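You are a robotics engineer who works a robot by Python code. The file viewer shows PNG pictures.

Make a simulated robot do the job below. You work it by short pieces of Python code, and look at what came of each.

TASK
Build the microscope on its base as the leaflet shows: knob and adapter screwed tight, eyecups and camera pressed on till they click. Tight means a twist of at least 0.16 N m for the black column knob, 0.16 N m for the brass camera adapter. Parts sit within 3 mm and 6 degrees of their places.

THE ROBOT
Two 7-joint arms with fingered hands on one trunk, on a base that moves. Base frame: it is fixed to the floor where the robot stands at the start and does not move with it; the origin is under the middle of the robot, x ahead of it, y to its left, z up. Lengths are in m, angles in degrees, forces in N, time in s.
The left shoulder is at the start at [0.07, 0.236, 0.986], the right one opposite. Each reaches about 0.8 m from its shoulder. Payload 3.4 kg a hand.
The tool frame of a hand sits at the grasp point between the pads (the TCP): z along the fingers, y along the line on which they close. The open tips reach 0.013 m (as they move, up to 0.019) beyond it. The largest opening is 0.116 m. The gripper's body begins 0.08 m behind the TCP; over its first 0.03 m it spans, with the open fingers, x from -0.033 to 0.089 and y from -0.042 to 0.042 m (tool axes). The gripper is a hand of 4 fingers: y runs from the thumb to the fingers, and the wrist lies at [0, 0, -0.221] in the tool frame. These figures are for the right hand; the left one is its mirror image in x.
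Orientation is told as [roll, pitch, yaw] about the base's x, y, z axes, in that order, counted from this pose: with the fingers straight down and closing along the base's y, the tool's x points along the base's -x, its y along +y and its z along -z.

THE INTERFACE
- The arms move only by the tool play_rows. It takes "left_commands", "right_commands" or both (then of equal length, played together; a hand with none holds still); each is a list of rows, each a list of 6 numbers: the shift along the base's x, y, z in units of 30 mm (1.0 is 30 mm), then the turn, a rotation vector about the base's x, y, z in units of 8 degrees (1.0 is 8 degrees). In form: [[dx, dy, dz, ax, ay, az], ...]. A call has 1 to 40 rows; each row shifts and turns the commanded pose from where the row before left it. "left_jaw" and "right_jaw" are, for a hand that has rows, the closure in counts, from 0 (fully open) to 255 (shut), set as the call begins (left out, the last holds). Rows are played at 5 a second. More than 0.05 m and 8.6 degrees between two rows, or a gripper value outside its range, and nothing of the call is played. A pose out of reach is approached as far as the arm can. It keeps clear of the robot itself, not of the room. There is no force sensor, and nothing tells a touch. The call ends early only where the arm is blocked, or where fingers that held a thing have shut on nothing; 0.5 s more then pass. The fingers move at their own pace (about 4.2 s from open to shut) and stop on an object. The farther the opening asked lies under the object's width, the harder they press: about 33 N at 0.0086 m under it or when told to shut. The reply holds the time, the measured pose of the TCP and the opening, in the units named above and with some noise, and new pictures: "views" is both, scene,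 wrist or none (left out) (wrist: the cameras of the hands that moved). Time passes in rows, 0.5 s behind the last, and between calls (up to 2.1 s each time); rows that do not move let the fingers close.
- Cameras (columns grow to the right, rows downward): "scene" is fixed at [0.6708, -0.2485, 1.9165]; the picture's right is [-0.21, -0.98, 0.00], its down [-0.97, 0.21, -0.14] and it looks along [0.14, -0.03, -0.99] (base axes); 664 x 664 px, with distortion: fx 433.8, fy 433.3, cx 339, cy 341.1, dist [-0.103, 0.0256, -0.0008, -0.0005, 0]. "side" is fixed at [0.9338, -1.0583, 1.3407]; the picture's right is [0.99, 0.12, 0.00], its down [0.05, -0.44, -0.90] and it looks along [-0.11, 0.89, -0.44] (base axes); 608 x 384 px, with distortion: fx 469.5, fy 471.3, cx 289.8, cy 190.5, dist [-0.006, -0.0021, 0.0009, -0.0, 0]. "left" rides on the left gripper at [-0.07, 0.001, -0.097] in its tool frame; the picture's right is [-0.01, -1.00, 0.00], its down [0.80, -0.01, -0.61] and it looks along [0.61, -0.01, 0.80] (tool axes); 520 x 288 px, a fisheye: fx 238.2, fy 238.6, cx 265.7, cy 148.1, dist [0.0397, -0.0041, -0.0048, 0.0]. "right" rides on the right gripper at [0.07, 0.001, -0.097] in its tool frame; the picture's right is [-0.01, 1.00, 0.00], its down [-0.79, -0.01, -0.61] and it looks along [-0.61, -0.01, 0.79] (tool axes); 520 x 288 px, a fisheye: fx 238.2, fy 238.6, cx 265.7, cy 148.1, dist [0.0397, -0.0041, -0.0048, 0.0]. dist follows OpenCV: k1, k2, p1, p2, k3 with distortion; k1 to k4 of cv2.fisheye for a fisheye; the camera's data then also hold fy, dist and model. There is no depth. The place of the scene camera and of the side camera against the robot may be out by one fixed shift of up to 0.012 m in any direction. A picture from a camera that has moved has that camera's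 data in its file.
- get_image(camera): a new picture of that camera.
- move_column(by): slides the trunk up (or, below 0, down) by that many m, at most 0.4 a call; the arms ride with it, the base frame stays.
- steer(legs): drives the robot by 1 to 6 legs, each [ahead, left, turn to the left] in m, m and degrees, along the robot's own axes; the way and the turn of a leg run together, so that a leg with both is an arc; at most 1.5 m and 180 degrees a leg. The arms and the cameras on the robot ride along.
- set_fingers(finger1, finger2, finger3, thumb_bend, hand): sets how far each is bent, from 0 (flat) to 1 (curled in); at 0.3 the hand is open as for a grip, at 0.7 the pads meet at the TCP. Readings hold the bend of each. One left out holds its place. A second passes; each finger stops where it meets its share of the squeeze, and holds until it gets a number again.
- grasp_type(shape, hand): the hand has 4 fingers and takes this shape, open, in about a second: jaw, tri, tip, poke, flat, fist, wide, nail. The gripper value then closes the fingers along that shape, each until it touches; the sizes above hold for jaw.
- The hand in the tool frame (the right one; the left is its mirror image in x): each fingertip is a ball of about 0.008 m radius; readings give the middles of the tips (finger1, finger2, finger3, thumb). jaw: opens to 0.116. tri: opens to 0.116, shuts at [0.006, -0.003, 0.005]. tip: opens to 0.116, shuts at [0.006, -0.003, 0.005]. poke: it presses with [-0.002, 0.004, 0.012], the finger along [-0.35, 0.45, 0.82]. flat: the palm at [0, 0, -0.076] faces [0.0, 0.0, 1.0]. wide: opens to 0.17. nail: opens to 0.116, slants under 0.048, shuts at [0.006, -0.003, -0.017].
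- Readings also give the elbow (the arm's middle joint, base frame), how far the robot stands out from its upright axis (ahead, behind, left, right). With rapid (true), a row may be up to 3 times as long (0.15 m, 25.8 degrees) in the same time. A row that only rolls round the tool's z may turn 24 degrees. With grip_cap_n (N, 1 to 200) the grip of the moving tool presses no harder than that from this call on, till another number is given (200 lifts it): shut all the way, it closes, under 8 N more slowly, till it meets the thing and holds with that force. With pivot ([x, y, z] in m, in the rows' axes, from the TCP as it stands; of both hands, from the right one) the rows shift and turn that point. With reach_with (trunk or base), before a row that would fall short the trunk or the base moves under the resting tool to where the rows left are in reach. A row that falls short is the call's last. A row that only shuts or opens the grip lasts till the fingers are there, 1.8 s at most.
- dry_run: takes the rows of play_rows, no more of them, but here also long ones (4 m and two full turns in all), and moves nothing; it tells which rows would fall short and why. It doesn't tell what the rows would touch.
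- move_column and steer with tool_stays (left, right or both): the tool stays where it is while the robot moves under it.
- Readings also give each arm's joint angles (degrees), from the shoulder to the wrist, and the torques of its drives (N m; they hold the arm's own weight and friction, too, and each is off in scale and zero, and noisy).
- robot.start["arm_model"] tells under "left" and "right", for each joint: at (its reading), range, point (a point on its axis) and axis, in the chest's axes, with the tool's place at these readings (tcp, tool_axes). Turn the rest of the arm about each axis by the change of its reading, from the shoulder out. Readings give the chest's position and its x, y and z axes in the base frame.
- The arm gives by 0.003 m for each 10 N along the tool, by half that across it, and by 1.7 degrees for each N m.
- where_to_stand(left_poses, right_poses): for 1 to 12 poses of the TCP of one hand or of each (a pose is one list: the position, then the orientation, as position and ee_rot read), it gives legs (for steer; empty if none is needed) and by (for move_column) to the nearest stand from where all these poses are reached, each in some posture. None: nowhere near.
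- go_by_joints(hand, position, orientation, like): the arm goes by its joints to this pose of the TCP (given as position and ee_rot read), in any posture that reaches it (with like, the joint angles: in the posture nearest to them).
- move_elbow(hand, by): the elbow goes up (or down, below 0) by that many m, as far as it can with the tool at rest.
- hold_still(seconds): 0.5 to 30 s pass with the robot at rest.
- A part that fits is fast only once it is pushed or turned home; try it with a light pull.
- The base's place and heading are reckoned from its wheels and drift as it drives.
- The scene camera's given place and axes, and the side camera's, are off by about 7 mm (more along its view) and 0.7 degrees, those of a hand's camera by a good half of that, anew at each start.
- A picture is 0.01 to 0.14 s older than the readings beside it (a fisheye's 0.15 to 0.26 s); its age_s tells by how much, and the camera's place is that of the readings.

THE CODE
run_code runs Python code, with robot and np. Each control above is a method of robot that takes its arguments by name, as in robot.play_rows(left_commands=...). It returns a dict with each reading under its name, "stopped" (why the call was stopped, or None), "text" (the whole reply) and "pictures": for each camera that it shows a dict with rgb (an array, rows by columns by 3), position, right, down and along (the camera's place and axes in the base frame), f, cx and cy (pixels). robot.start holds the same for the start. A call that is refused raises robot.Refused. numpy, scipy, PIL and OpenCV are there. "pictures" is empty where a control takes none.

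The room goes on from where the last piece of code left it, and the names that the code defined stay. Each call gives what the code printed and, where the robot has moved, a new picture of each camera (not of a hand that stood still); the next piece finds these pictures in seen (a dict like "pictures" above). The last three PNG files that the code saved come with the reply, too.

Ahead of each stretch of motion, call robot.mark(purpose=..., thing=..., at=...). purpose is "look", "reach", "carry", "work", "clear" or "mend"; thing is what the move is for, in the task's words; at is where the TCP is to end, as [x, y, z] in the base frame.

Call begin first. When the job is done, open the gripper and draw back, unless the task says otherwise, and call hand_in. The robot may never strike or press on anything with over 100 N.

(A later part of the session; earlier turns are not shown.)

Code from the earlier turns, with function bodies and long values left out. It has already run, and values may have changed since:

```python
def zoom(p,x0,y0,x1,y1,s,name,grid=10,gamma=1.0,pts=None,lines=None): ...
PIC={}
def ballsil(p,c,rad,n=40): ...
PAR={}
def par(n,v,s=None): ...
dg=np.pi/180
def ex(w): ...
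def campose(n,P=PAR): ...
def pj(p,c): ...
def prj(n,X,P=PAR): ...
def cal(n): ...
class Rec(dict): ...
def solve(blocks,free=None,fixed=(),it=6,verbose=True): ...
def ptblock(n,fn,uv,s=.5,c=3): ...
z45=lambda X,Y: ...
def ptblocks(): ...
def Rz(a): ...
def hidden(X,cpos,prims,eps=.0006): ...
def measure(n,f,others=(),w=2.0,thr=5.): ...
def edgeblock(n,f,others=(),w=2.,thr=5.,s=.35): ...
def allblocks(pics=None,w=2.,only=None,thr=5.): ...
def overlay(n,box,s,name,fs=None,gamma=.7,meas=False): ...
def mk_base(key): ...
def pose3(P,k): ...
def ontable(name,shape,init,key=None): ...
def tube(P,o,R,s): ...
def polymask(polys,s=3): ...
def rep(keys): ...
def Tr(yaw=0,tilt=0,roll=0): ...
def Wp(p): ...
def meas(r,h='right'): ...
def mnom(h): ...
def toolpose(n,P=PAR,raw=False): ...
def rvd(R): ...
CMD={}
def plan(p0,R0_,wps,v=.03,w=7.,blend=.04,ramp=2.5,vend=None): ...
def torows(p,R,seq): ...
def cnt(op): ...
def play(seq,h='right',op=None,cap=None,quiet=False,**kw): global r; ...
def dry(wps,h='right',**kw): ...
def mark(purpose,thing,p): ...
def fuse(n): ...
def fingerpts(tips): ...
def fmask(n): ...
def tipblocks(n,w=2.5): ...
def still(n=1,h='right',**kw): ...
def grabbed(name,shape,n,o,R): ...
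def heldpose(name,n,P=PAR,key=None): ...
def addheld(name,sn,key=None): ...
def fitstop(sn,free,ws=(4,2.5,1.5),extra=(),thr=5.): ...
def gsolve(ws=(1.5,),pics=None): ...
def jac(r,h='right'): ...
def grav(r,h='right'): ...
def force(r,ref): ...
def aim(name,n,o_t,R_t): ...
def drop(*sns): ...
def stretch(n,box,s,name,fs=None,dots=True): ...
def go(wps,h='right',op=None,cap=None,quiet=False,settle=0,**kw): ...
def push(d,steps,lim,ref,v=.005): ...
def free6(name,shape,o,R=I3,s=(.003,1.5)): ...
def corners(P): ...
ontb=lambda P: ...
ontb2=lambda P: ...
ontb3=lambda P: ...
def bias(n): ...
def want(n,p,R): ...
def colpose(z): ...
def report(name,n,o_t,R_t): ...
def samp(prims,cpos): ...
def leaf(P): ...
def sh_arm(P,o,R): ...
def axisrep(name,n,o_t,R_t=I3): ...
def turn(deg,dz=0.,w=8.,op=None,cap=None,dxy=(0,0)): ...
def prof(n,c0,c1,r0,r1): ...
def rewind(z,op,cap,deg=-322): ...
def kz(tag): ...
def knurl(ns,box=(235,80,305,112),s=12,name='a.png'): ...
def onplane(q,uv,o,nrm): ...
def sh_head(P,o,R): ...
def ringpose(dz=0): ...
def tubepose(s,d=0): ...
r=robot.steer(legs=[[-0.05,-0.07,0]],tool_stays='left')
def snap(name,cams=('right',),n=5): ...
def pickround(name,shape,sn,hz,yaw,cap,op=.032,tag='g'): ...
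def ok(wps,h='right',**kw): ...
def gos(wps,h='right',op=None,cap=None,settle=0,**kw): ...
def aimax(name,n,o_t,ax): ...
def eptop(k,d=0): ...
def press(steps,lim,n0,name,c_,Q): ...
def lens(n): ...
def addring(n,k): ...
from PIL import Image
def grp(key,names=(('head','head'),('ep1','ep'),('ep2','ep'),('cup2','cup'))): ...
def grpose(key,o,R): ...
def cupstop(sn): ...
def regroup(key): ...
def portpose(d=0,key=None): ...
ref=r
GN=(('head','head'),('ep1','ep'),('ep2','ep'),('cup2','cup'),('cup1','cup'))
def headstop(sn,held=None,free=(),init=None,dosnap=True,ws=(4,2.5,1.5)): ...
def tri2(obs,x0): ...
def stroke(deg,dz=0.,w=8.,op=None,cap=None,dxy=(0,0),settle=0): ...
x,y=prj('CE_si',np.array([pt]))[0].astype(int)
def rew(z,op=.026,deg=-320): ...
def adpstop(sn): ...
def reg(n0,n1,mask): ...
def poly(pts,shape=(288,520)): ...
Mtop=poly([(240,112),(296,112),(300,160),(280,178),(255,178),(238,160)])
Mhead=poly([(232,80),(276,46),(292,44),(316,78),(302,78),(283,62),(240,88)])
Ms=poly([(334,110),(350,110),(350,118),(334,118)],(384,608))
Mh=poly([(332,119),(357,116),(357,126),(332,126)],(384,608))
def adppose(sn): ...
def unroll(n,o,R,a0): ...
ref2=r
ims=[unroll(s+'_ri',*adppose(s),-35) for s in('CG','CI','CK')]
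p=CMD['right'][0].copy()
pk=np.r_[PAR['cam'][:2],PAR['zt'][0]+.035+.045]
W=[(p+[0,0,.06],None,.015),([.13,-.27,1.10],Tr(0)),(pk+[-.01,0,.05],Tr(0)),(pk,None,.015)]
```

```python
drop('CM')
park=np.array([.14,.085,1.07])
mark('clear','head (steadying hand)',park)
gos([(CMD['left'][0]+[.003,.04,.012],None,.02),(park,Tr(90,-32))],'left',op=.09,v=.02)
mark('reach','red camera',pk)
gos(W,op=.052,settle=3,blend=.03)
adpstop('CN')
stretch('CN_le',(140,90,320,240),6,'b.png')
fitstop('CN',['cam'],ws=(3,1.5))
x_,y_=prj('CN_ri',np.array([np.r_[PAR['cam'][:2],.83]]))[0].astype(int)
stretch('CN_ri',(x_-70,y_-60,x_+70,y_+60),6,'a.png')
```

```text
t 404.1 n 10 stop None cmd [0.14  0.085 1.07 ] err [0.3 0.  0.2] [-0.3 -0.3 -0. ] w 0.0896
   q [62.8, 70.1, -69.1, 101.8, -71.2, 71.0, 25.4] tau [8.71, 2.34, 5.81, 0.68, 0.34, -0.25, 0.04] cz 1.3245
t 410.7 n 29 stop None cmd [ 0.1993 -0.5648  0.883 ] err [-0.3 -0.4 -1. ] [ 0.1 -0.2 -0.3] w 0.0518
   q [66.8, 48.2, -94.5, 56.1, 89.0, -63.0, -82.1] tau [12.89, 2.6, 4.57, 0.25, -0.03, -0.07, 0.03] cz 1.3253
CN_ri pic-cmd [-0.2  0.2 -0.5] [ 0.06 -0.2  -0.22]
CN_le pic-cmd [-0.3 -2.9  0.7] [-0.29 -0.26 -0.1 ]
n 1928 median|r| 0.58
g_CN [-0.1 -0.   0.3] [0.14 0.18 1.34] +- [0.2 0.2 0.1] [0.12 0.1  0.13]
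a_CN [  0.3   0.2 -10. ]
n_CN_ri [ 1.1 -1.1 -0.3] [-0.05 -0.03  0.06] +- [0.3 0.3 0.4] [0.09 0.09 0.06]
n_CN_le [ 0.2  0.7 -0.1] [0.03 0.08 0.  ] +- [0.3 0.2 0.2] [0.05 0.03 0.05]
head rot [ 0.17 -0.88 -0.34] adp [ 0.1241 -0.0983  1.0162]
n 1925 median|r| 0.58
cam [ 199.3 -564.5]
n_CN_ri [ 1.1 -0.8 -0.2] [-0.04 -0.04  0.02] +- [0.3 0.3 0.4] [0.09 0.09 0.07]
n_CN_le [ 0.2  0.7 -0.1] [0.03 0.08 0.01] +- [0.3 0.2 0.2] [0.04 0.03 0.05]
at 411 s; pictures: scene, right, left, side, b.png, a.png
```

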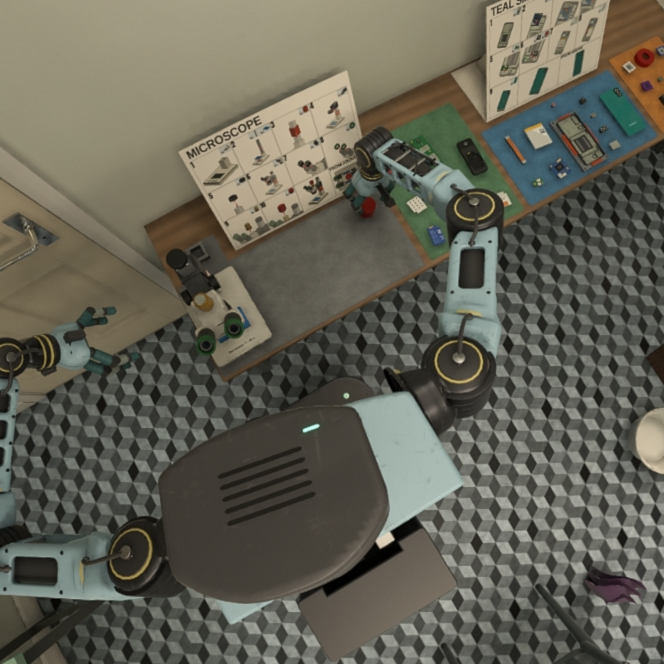

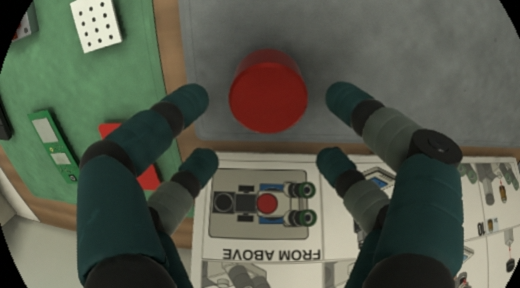

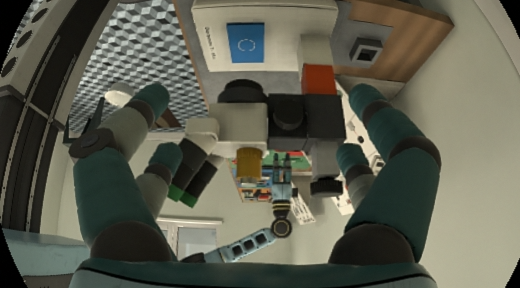

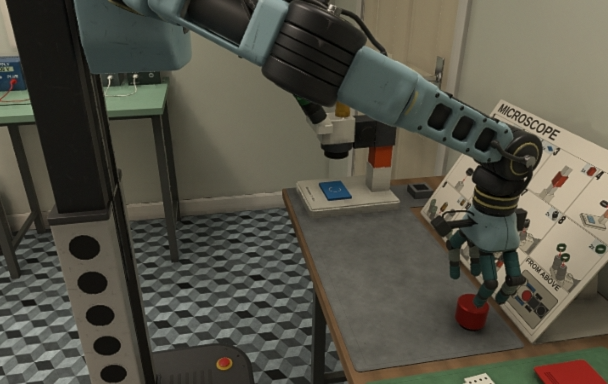

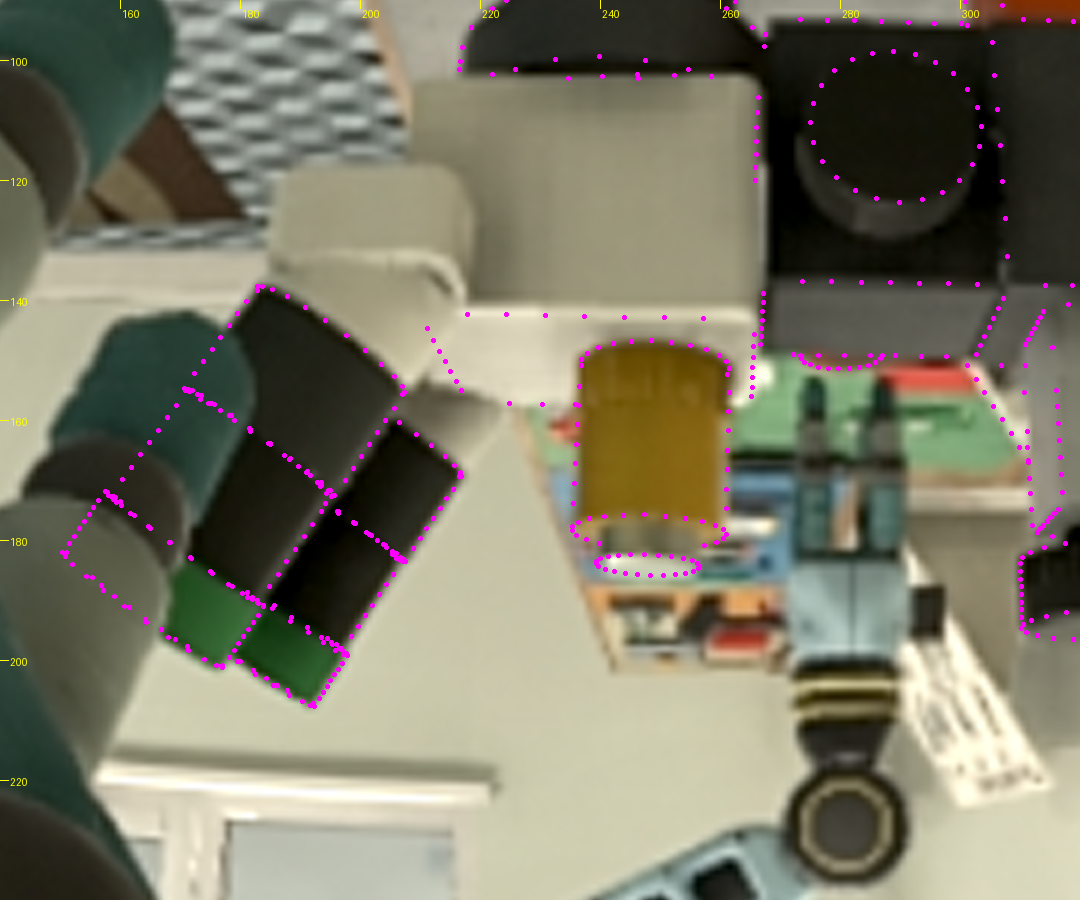

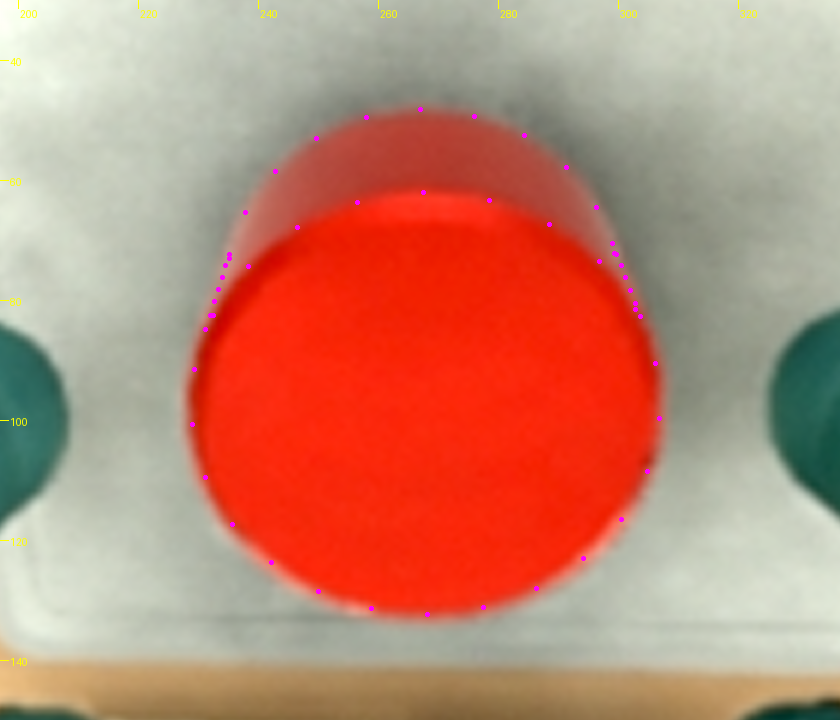

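```python
zoom(PIC['CN_ri'],190,150,330,270,7,'b.png'); Image.open('b.png').rotate(180).save('b.png')
oa,Ra=adppose('CN'); regroup('g_CN'); free6('adpB','adp',oa,Ra)
mark('reach','red camera',np.r_[PAR['cam'][:2],PAR['zt'][0]+.033])
pickround('cam','cam','CN',.033,0,22,op=.048)
drop('CN')
stretch('CNg_ri',(195,70,335,200),6,'a.png',dots=False)
```

```text
t 413.9 n 1 stop None cmd [ 0.1983 -0.5638  0.8366] err [ 1.  -0.7 -1.5] [ 0.1 -0.2 -0.4] w 0.0307
   q [61.1, 40.9, -92.8, 43.6, 90.7, -59.0, -87.8] tau [13.52, 3.85, 3.75, -0.17, 0.03, -0.05, -0.01] cz 1.3253
[[0.019, 0.0223, 0.0045], [-0.0185, 0.0223, 0.004], [-0.0192, -0.0214, 0.0042], [0.0196, -0.021, 0.0034]] [-0.3  -0.05  2.24  0.15  0.01  0.05]
CNg_ri pic-cmd [ 0.  -0.3 -0.9] [ 0.16 -0.22 -0.37]
n 14 median|r| 0.75
n_CNg_ri [ 1.3 -0.4 -1.1] [-0.01 -0.01 -0.01] +- [0.3 0.3 0.4] [0.1  0.09 0.1 ]
[ 0.2909  0.0456 31.7027  0.      0.      0.    ]
at 414 s; pictures: scene, right, side, b.png, a.png
```

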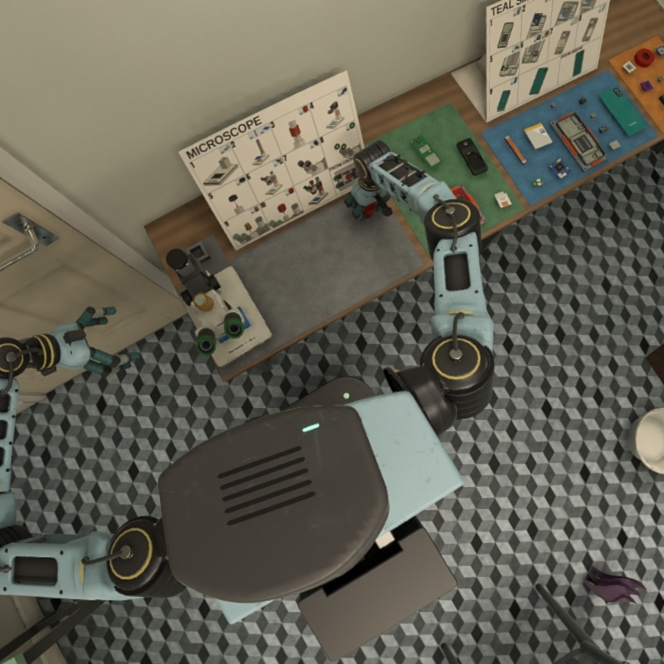

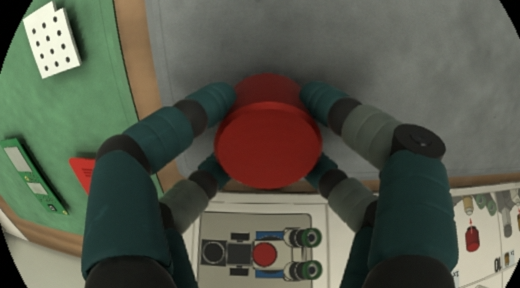

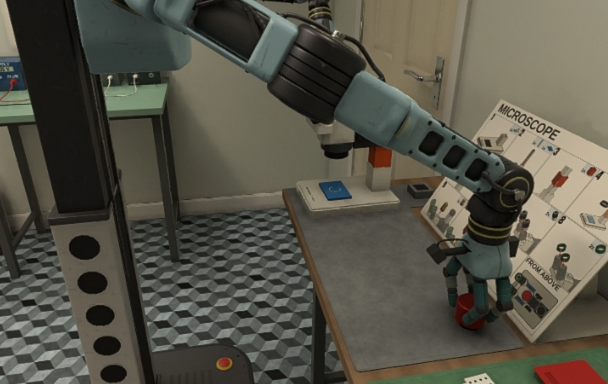

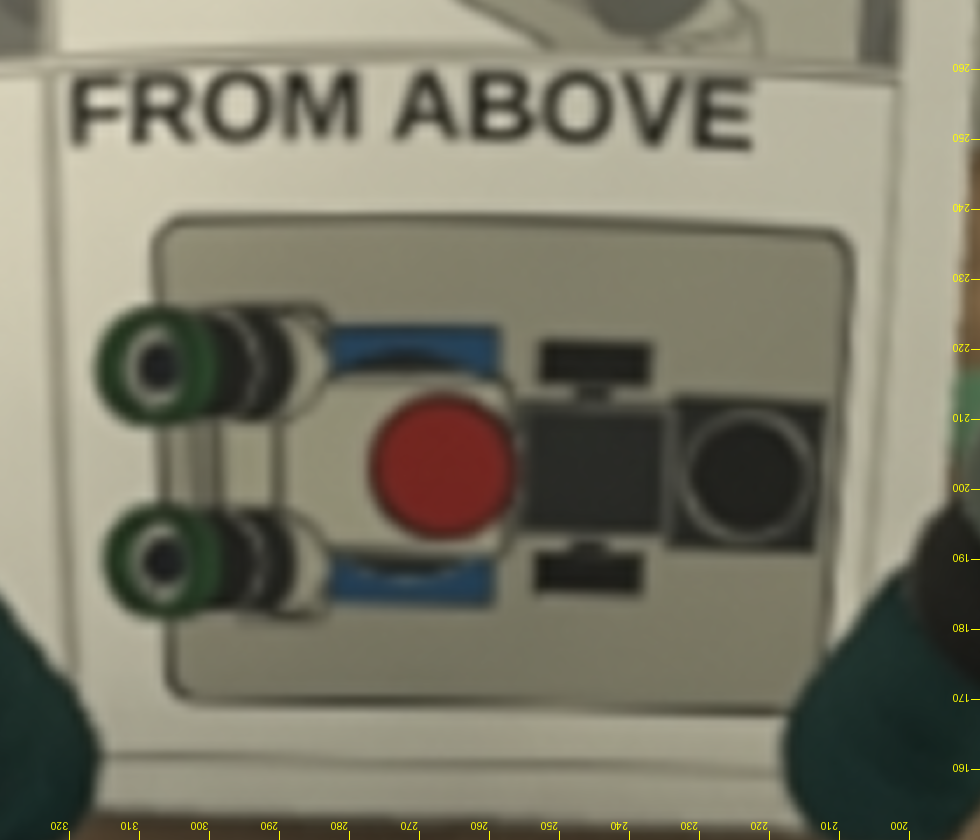

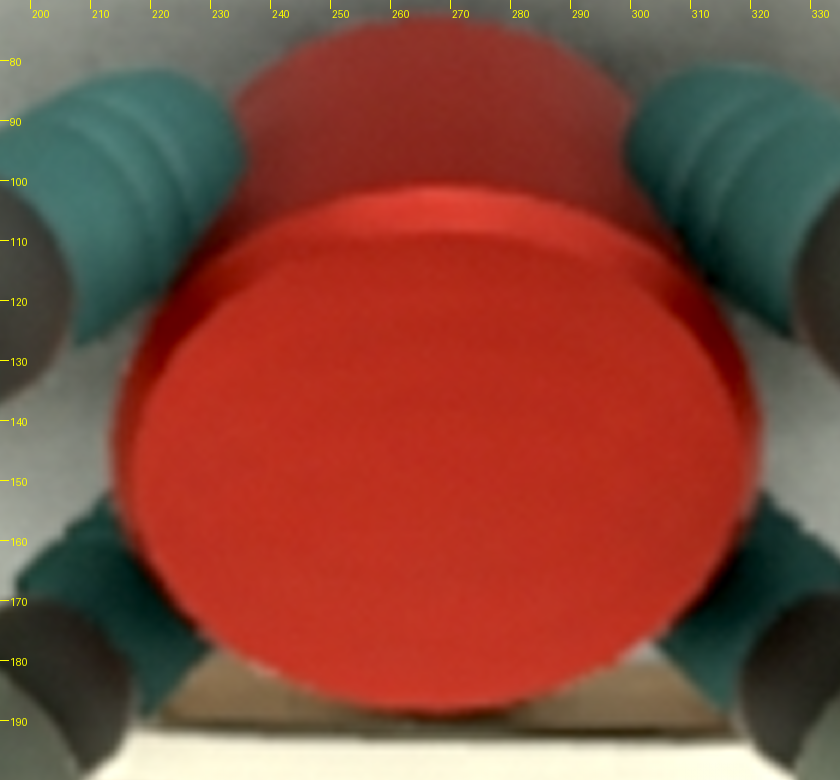

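```python
PAR['h_cam'][:2]=0
w=PAR['w_adpB']; Qa=ex(w[3:]); ca=w[:3]+Qa[:,2]*PAR['adp_d'][2]; print(ca)
Rg=ex(np.array([.1*dg,-.6*dg,0]))@Tr(0)
ph=ca+Qa[:,2]*(.007+.006+.002)-Rg@PAR['h_cam'][:3]
mark('carry','red camera',ph)
p=CMD['right'][0]
gos([(p+[-.005,0,.09],None,.02),([.13,-.27,1.13],None),(np.r_[ph[:2],1.14],Rg),(ph,None,.012)],settle=3)
ref=r
GN=GN+(('adpB','adp'),)
headstop('CO','cam',['h_cam']); axisrep('cam','CO_ri',*grpose('g_CO',ca,Qa)); print(r['right_fingertips'])
stretch('CO_ri',(150,0,380,200),4,'a.png')
stretch('CO_le',(205,140,295,240),10,'b.png')
stretch('CO_si',(x-35,y-55,x+35,y+15),11,'c.png')
```

```text
[ 0.1236 -0.0984  1.0528]
t 421.4 n 30 stop None cmd [ 0.123  -0.0985  1.0995] err [ 1.5  0.9 -1. ] [ 0.1 -0.1 -0.4] w 0.0308
   q [88.9, 5.8, -89.4, 82.5, 88.1, -89.8, -14.0] tau [13.61, -0.3, 6.63, 0.11, 0.01, -0.02, 0.01] cz 1.3261
CO_ri pic-cmd [ 1.   0.4 -0.4] [ 0.14 -0.04 -0.27]
CO_le pic-cmd [ 0.1 -2.  -0.5] [-0.34 -0.28 -0.06]
n 2100 median|r| 0.62
g_CO [-0.1 -0.  -0.1] [-0.07 -0.03 -0.06] +- [0.1 0.2 0.1] [0.11 0.07 0.08]
h_cam [ 0.1  0.7 31.2] [-1.3  -0.47 -0.  ] +- [0.2 0.3 0.2] [0.5  0.32 0.05]
n_CO_ri [-0.5  1.  -0.2] [-0.04 -0.11  0.08] +- [0.2 0.1 0.2] [0.04 0.07 0.03]
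n_CO_le [-0.2  1.   0.2] [-0.05  0.08 -0.01] +- [0.3 0.2 0.3] [0.05 0.03 0.05]
head rot [ 0.09 -0.91 -0.4 ]
offset [ 0.7  2.1 15.1] axis lean deg [-0.32 -1.28]
[[0.0195, 0.0214, 0.0045], [-0.0185, 0.0223, 0.004], [-0.0192, -0.0214, 0.0042], [0.0182, -0.0211, 0.0032]]
at 421 s; pictures: scene, right, side, a.png, b.png, c.png
```

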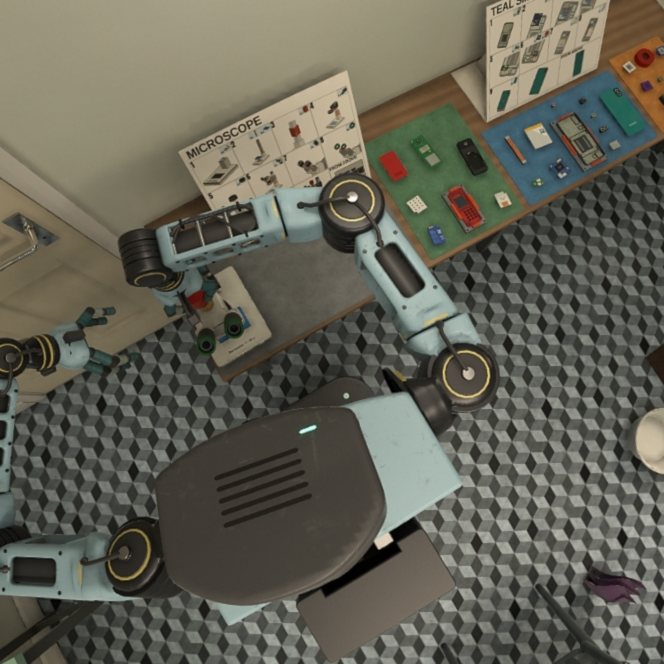

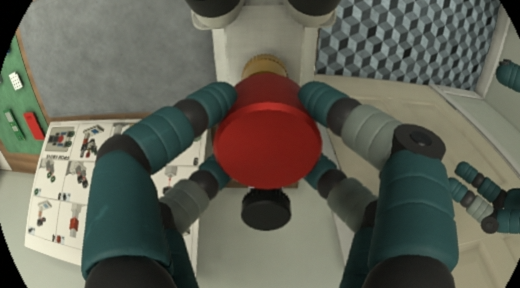

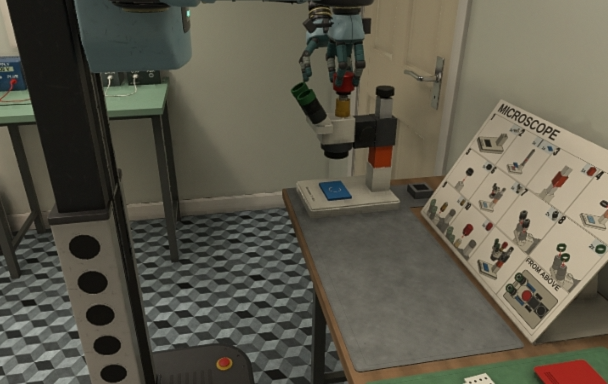

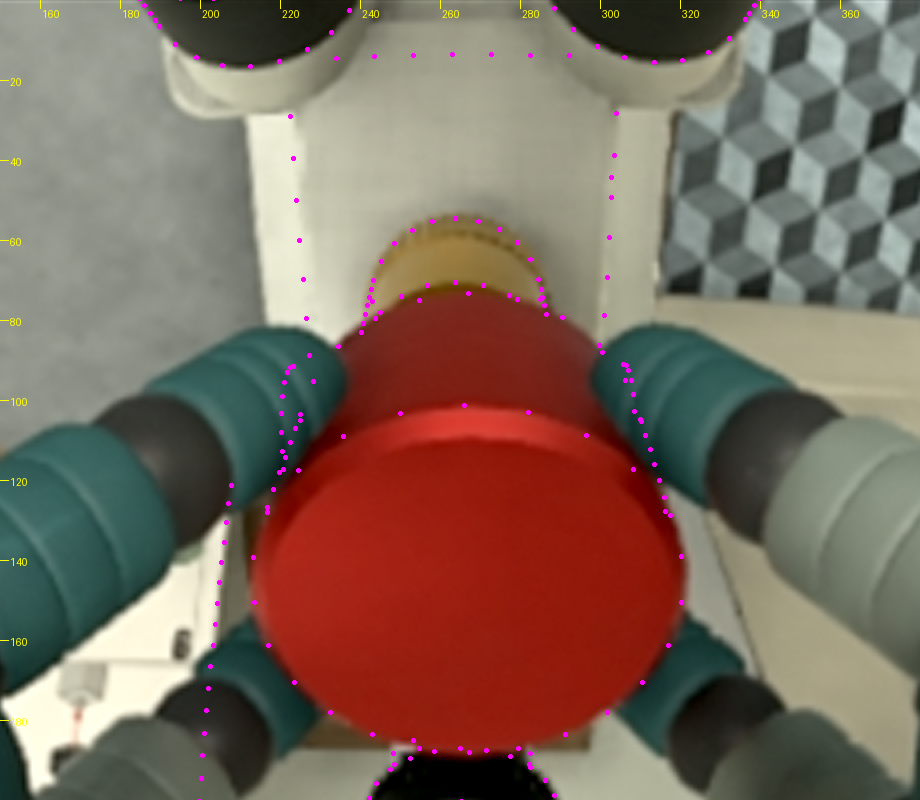

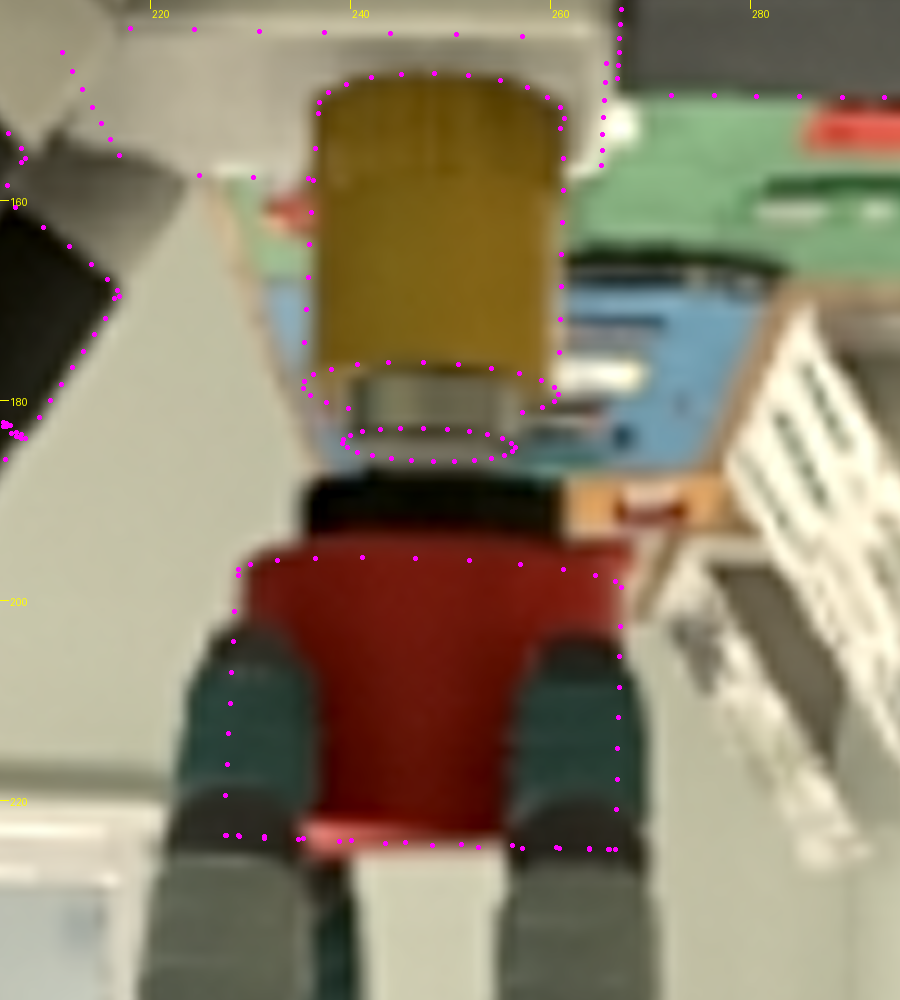

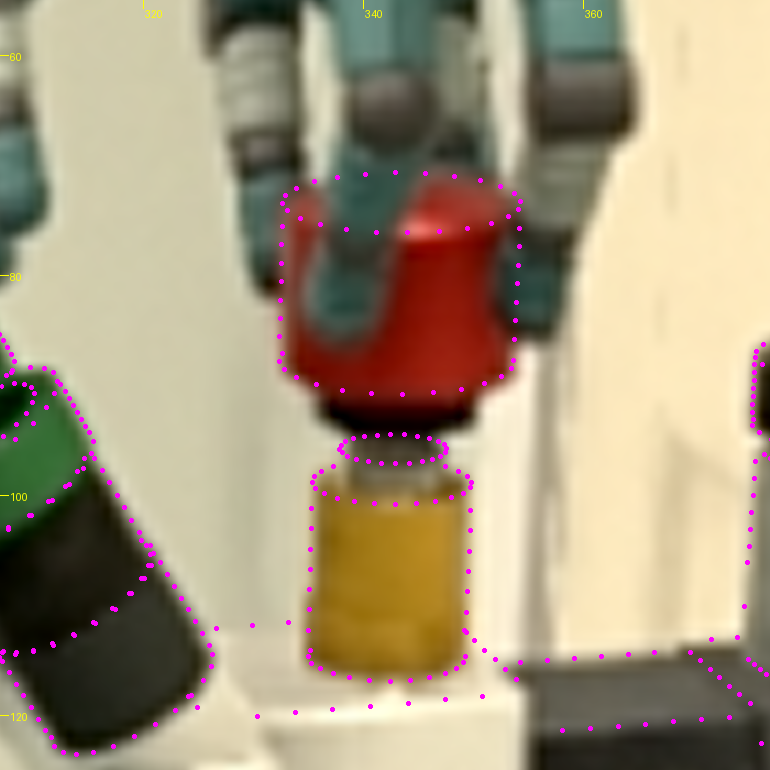

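```python
c3,Q3=grpose('g_CO',ca,Qa); az=Q3[:,2]
pc,Rc=aimax('cam','CO_ri',c3+az*.0095+[0,.0005,0],az+np.array([0,-.005,0]))
go([(pc,Rc)],v=.003,ramp=1.2,settle=2)
drop('CO'); headstop('CP','cam',['h_cam']); axisrep('cam','CP_ri',*grpose('g_CP',ca,Qa)); print(force(r,ref))
stretch('CP_ri',(190,30,340,200),5,'a.png')
stretch('CP_le',(205,140,295,240),10,'b.png')
```

```text
t 423.0 n 5 stop None cmd [ 0.1225 -0.0995  1.0939] err [-1.3  1.8 -1.7] [-0.1 -0.  -0.2] w 0.0308
   q [89.8, 5.0, -91.5, 81.7, 89.3, -89.1, -14.0] tau [13.32, -0.05, 6.14, 0.42, 0.1, -0.12, 0.01] cz 1.3261
CP_ri pic-cmd [-1.1  1.  -0.5] [-0.08 -0.07 -0.18]
CP_le pic-cmd [ 0.2 -1.8 -0.5] [-0.34 -0.28 -0.06]
n 2079 median|r| 0.6
g_CP [-0.1  0.  -0.2] [-0.09  0.    0.02] +- [0.1 0.2 0.1] [0.11 0.08 0.09]
h_cam [ 0.3  0.1 31.2] [-0.54 -0.25 -0.  ] +- [0.2 0.3 0.2] [0.45 0.27 0.05]
n_CP_ri [1.2 0.1 0. ] [ 0.08 -0.1   0.03] +- [0.2 0.1 0.2] [0.04 0.07 0.03]
n_CP_le [-0.1  0.9  0.2] [-0.04  0.08 -0.03] +- [0.3 0.2 0.3] [0.05 0.03 0.05]
head rot [ 0.08 -0.88 -0.32]
offset [-0.5 -0.4  9.8] axis lean deg [0.17 0.56]
[-0.46  0.07 -0.84  0.13 -0.06  0.  ]
at 423 s; pictures: scene, right, side, a.png, b.png
```

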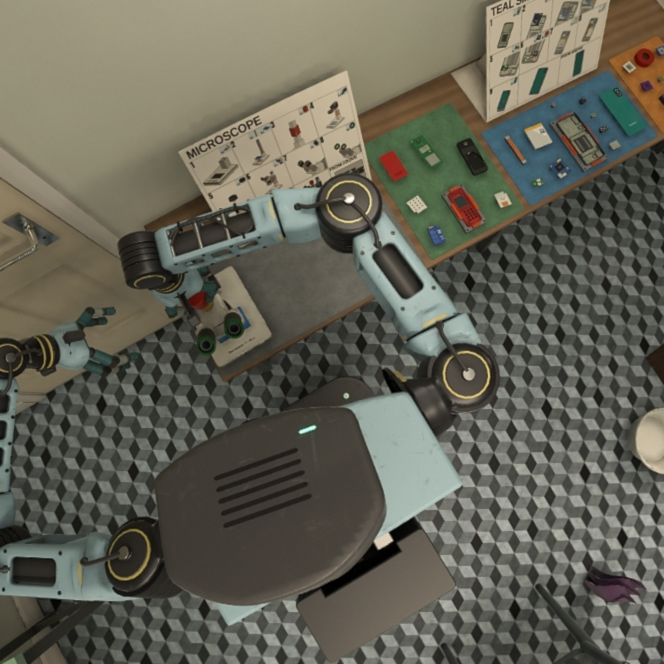

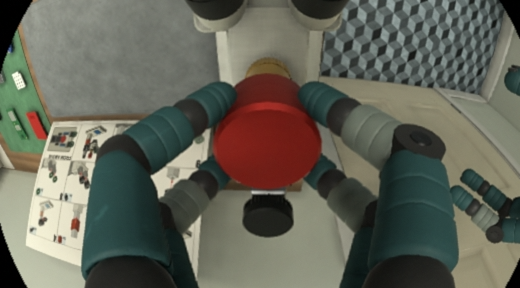

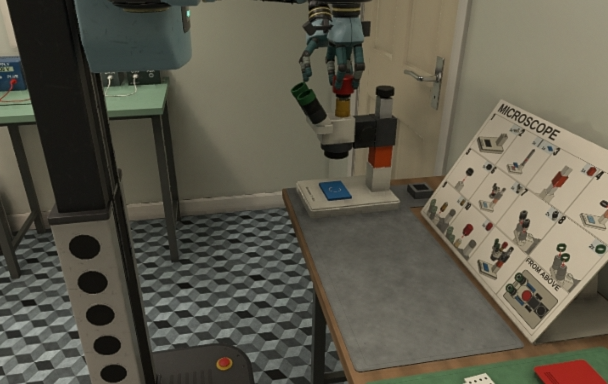

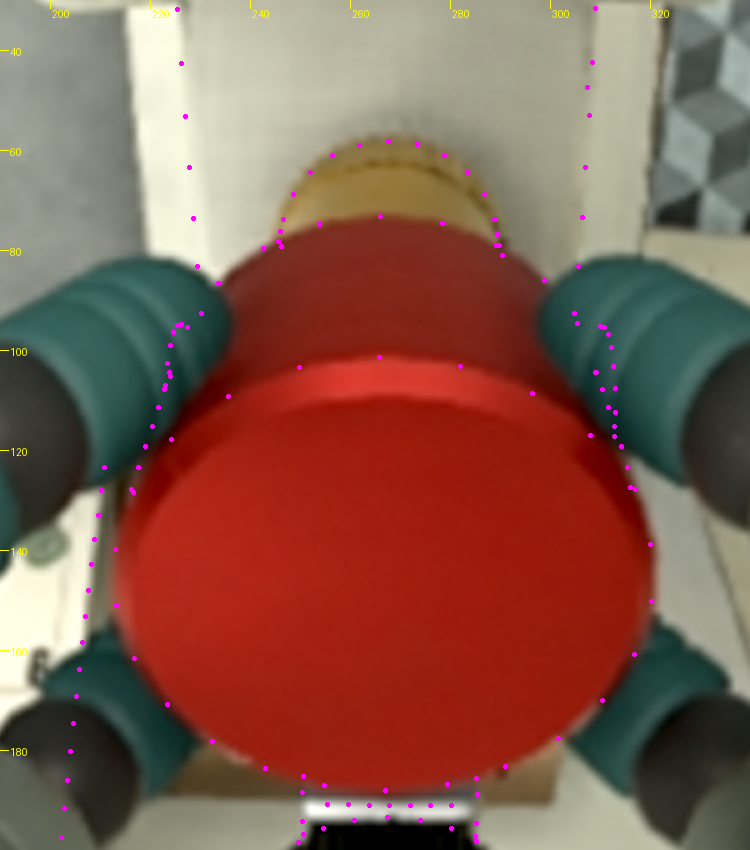

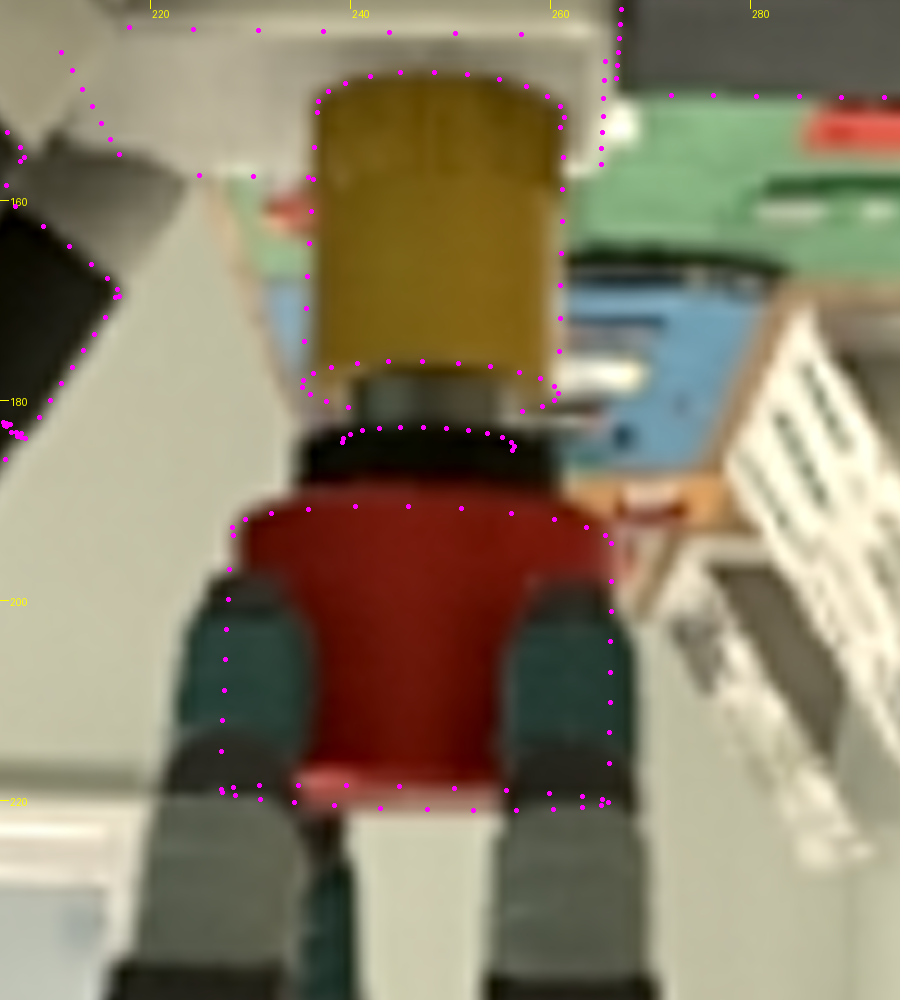

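```python
c3,Q3=grpose('g_CP',ca,Qa); az=Q3[:,2]; ref=r
p0=CMD['right'][0]+Q3@np.array([.0003,.0005,0]); home=p0-az*.0098
mark('work','red camera',home)
go([(p0-az*.0015,None),(p0-az*.005,None)],v=.003,blend=.001,quiet=True,ramp=1)
F=force(r,ref)[:3]@Q3; print('F',F.round(1))
if -F[2]<4.5: press([.002,.0015,.0015,.0015,.0015,.0015,.001],13,'CP_ri','cam',c3,Q3)
print((CMD['right'][0]-home)@Q3*1000)
headstop('CQ','cam',['h_cam']); axisrep('cam','CQ_ri',*grpose('g_CQ',ca,Qa))
stretch('CQ_le',(205,140,295,240),10,'b.png')
```

```text
F [ 1.4 -0.8  0.2]
part [ 0.5 -0.   2.2] err [-0.1  1.  -0.9] F [ 1.6 -1.7 -1.1] w 0.0307 None
part [1.5 0.2 2.3] err [0.8 1.3 0.7] F [ 2.3  0.4 -2.6] w 0.0307 None
part [0.9 0.  0.6] err [0.2 1.  0.5] F [ 2.8  0.4 -3.9] w 0.0307 None
part [0.7 0.  0.3] err [-0.2  1.   1.7] F [ 2.  -0.9 -8.4] w 0.0308 None
part [0.8 0.1 0.2] err [-0.   1.1  3.1] F [  3.9   0.2 -11.2] w 0.0308 None
part [ 0.7 -0.1  0.1] err [-0.1  0.9  4.5] F [  3.3  -1.8 -13.6] w 0.0308 None
[-0.   0.  -4.7]
CQ_ri pic-cmd [-0.5  0.8  5.3] [ 0.26 -0.38 -0.2 ]
CQ_le pic-cmd [-1.2 -1.9  0.7] [-0.29 -0.3  -0.08]
n 2057 median|r| 0.63
g_CQ [-0.   0.2 -0.1] [-0.06 -0.13  0.08] +- [0.2 0.2 0.1] [0.11 0.08 0.09]
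h_cam [-0.1  0.6 31.2] [-2.11 -0.52 -0.  ] +- [0.2 0.4 0.2] [0.52 0.28 0.05]
n_CQ_ri [-0.1  0.4  0.5] [ 0.   -0.1   0.06] +- [0.2 0.1 0.2] [0.04 0.07 0.03]
n_CQ_le [0.  1.1 0.2] [-0.01  0.05 -0.  ] +- [0.3 0.2 0.3] [0.05 0.03 0.05]
head rot [ 0.11 -1.01 -0.26]
offset [-0.3  0.6  1.4] axis lean deg [-0.26 -1.24]
at 429 s; pictures: scene, right, side, b.png
```

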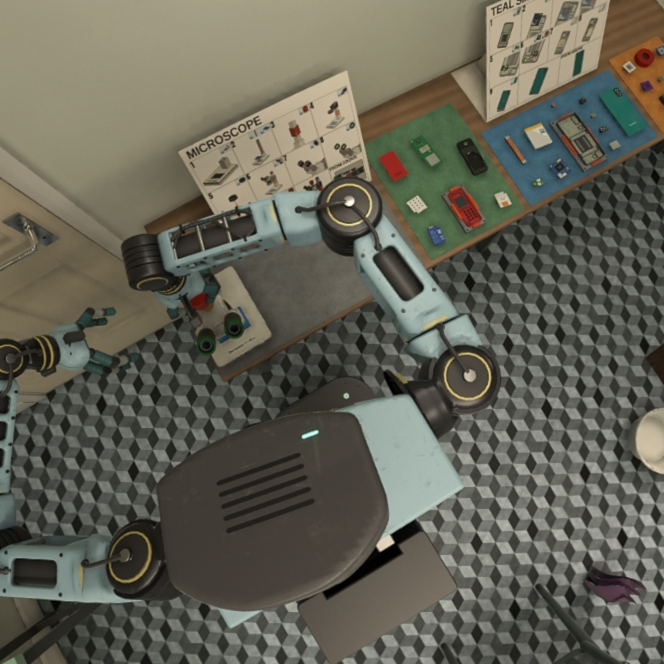

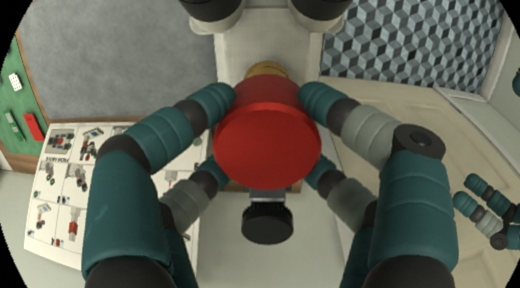

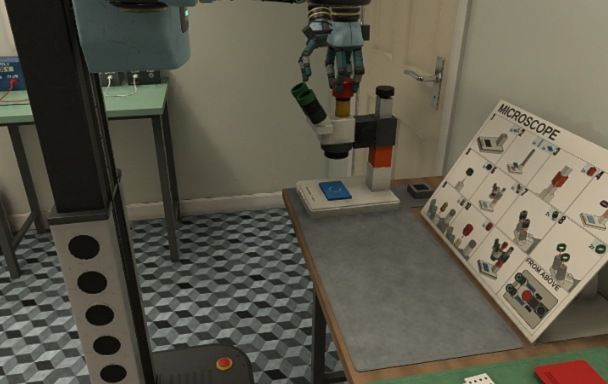

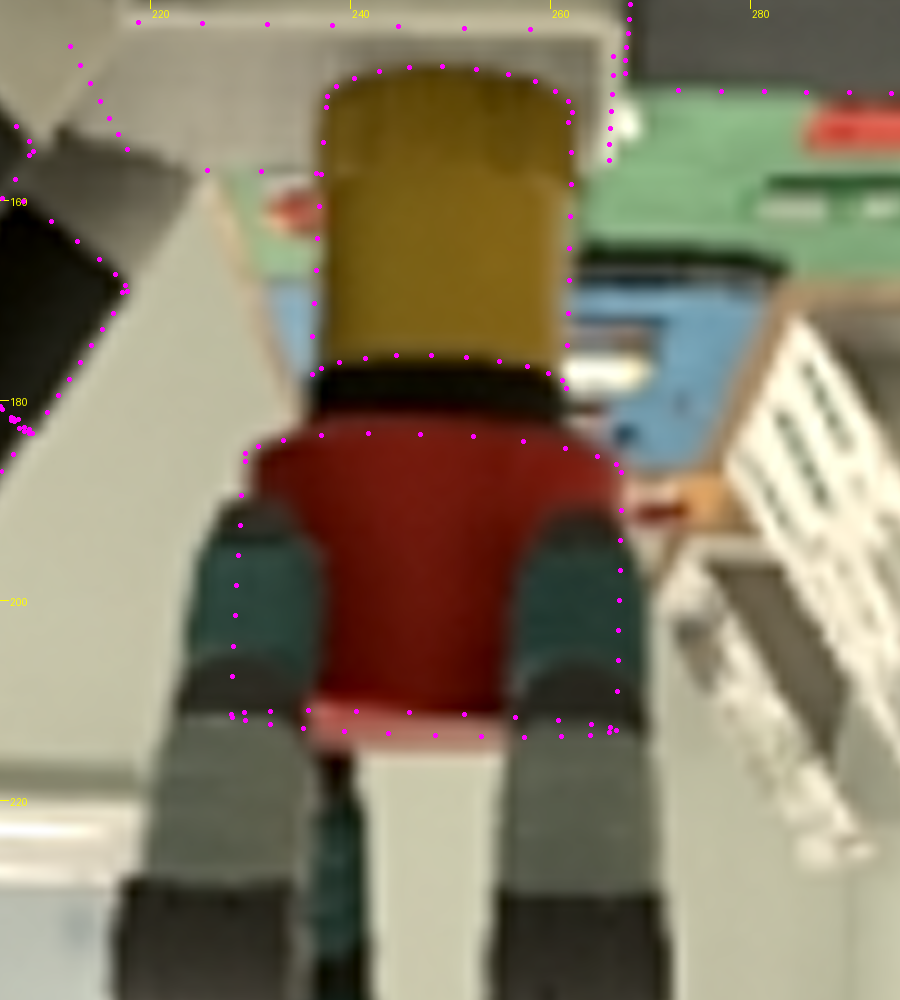

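```python
drop('CP','CQ')
press([.0015,.0015,.001,.001],21,'CP_ri','cam',c3,Q3)
headstop('CR','cam',['h_cam']); axisrep('cam','CR_ri',*grpose('g_CR',ca,Qa))
Mc=poly([(238,179),(259,179),(259,186),(238,186)]); Mc2=poly([(240,207),(254,207),(254,219),(240,219)]); Ma=poly([(234,143),(265,143),(265,155),(234,155)])
print('cam',reg('CQ_le','CR_le',Mc),reg('CQ_le','CR_le',Mc2),'adp',reg('CQ_le','CR_le',Ma))
stretch('CR_le',(205,140,295,240),10,'b.png',dots=False)
```

```text
part [0.4 1.2 0.6] err [-0.7  1.5  6.6] F [  4.    0.4 -18.3] w 0.0307 None
part [0.4 1.1 0.3] err [-0.8  1.4  7.8] F [  2.9  -1.1 -21.5] w 0.0312 None
CR_ri pic-cmd [-0.8  1.5  7.7] [ 0.38 -0.43 -0.11]
CR_le pic-cmd [-1.4 -2.   0.8] [-0.29 -0.31 -0.08]
n 2050 median|r| 0.62
g_CR [-0.1  0.3 -0.3] [-0.07 -0.22 -0.01] +- [0.1 0.2 0.1] [0.11 0.08 0.09]
h_cam [-0.2  1.4 31.6] [-2.26 -0.5  -0.  ] +- [0.2 0.4 0.2] [0.55 0.29 0.05]
n_CR_ri [-0.1 -0.   0.9] [-0.06 -0.1   0.11] +- [0.2 0.1 0.2] [0.04 0.07 0.03]
n_CR_le [-0.   0.8  0.2] [-0.01  0.05  0.01] +- [0.3 0.2 0.3] [0.05 0.03 0.05]
head rot [ 0.1  -1.09 -0.35]
offset [-0.1  1.5  0.9] axis lean deg [-0.21 -1.46]
cam (array([-0.18, -0.23,  0.98]), np.float64(0.71)) (array([-0.17, -0.21,  0.98]), np.float64(1.78)) adp (array([ 0.21, -0.47,  0.98]), np.float64(2.4))
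at 430 s; pictures: scene, side, b.png
```

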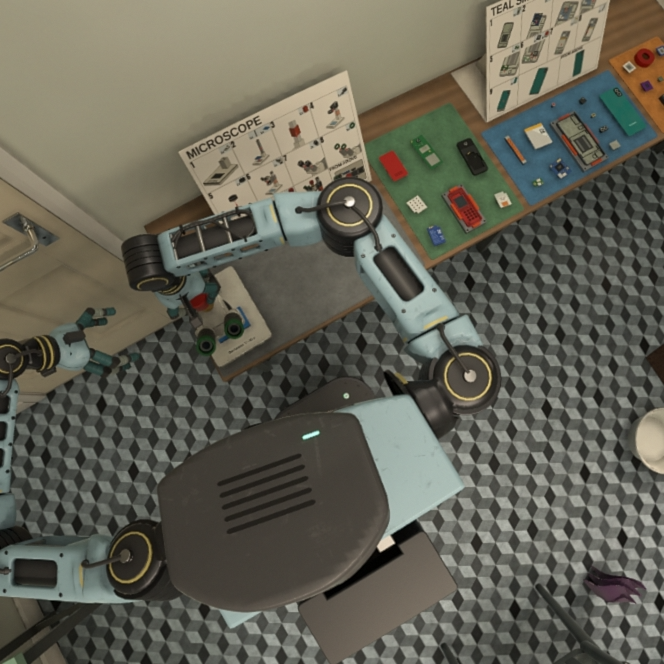

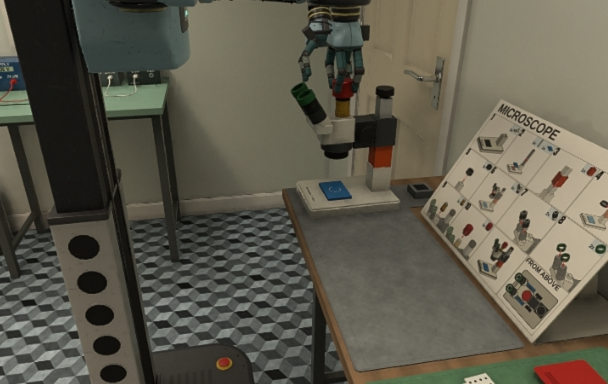

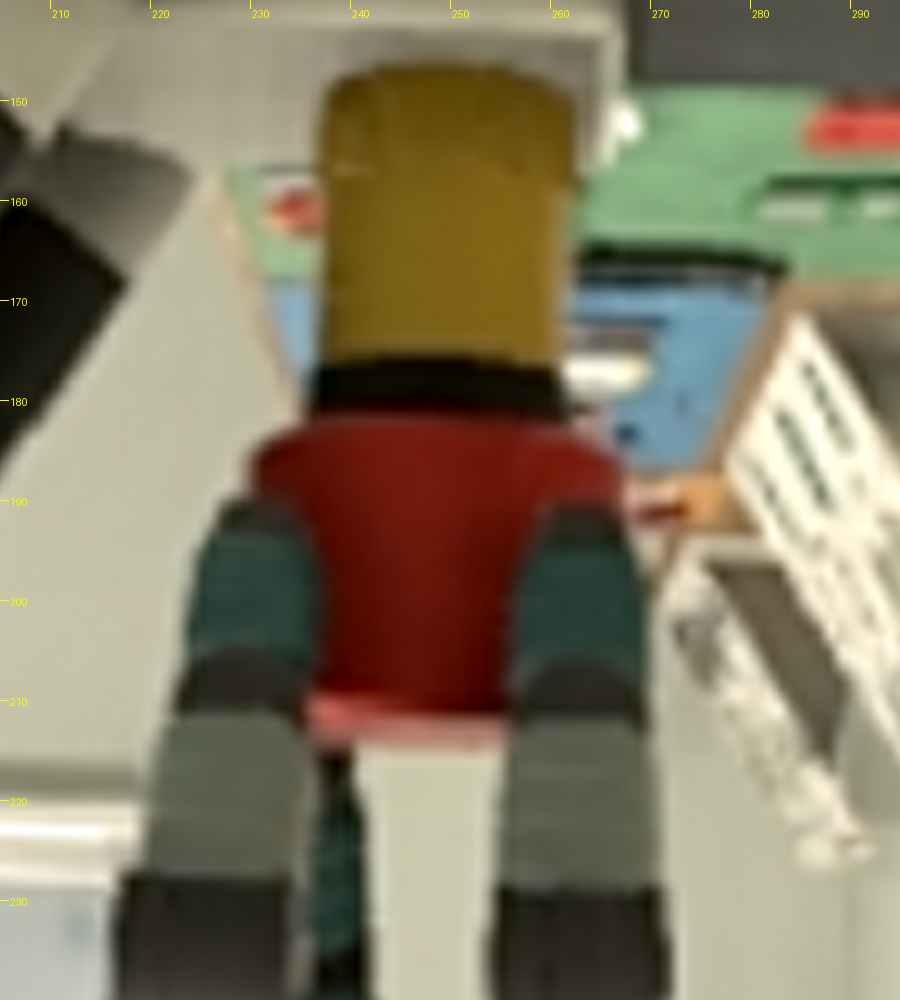

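```python
drop('CR')
go([(home+az*.0042,None)],v=.004,settle=2,quiet=True,ramp=1)
print('F',(force(r,ref)[:3]@Q3).round(1))
headstop('CS','cam',['h_cam']); axisrep('cam','CS_ri',*grpose('g_CS',ca,Qa))
Mk=poly([(268,130),(305,130),(305,153),(268,153)])
print('cam',reg('CQ_le','CS_le',Mc),reg('CQ_le','CS_le',Mc2),'adp',reg('CQ_le','CS_le',Ma),'arm',reg('CQ_le','CS_le',Mk))
stretch('CS_le',(205,140,295,240),10,'b.png',dots=False)
stretch('CS_le',(150,60,350,230),5,'a.png',dots=False)
```

```text
F [ 1.4 -1.6  4.9]
CS_ri pic-cmd [ 0.   0.1 -1.6] [ 0.21 -0.21 -0.09]
CS_le pic-cmd [ 0.4 -1.2 -0.2] [-0.31 -0.26 -0.11]
n 2056 median|r| 0.58
g_CS [0.2 0.1 0.2] [-0.1   0.03 -0.2 ] +- [0.1 0.2 0.1] [0.11 0.08 0.09]
h_cam [ 0.1  0.2 31.4] [-1.08 -0.57 -0.  ] +- [0.2 0.4 0.2] [0.51 0.28 0.05]
n_CS_ri [ 0.2  1.2 -0.8] [-0.06 -0.08  0.08] +- [0.2 0.1 0.2] [0.04 0.06 0.03]
n_CS_le [-0.2  0.6  0.2] [-0.06  0.07  0.04] +- [0.3 0.2 0.3] [0.05 0.03 0.05]
head rot [ 0.06 -0.85 -0.54]
offset [-0.3  0.4  1.6] axis lean deg [-0.29 -0.15]
cam (array([-0.91,  0.75,  0.98]), np.float64(1.28)) (array([-0.91,  0.63,  0.97]), np.float64(2.62)) adp (array([-1.15,  0.24,  0.91]), np.float64(4.63)) arm (array([-0.28,  0.56,  0.98]), np.float64(2.33))
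at 431 s; pictures: scene, side, b.png, a.png
```

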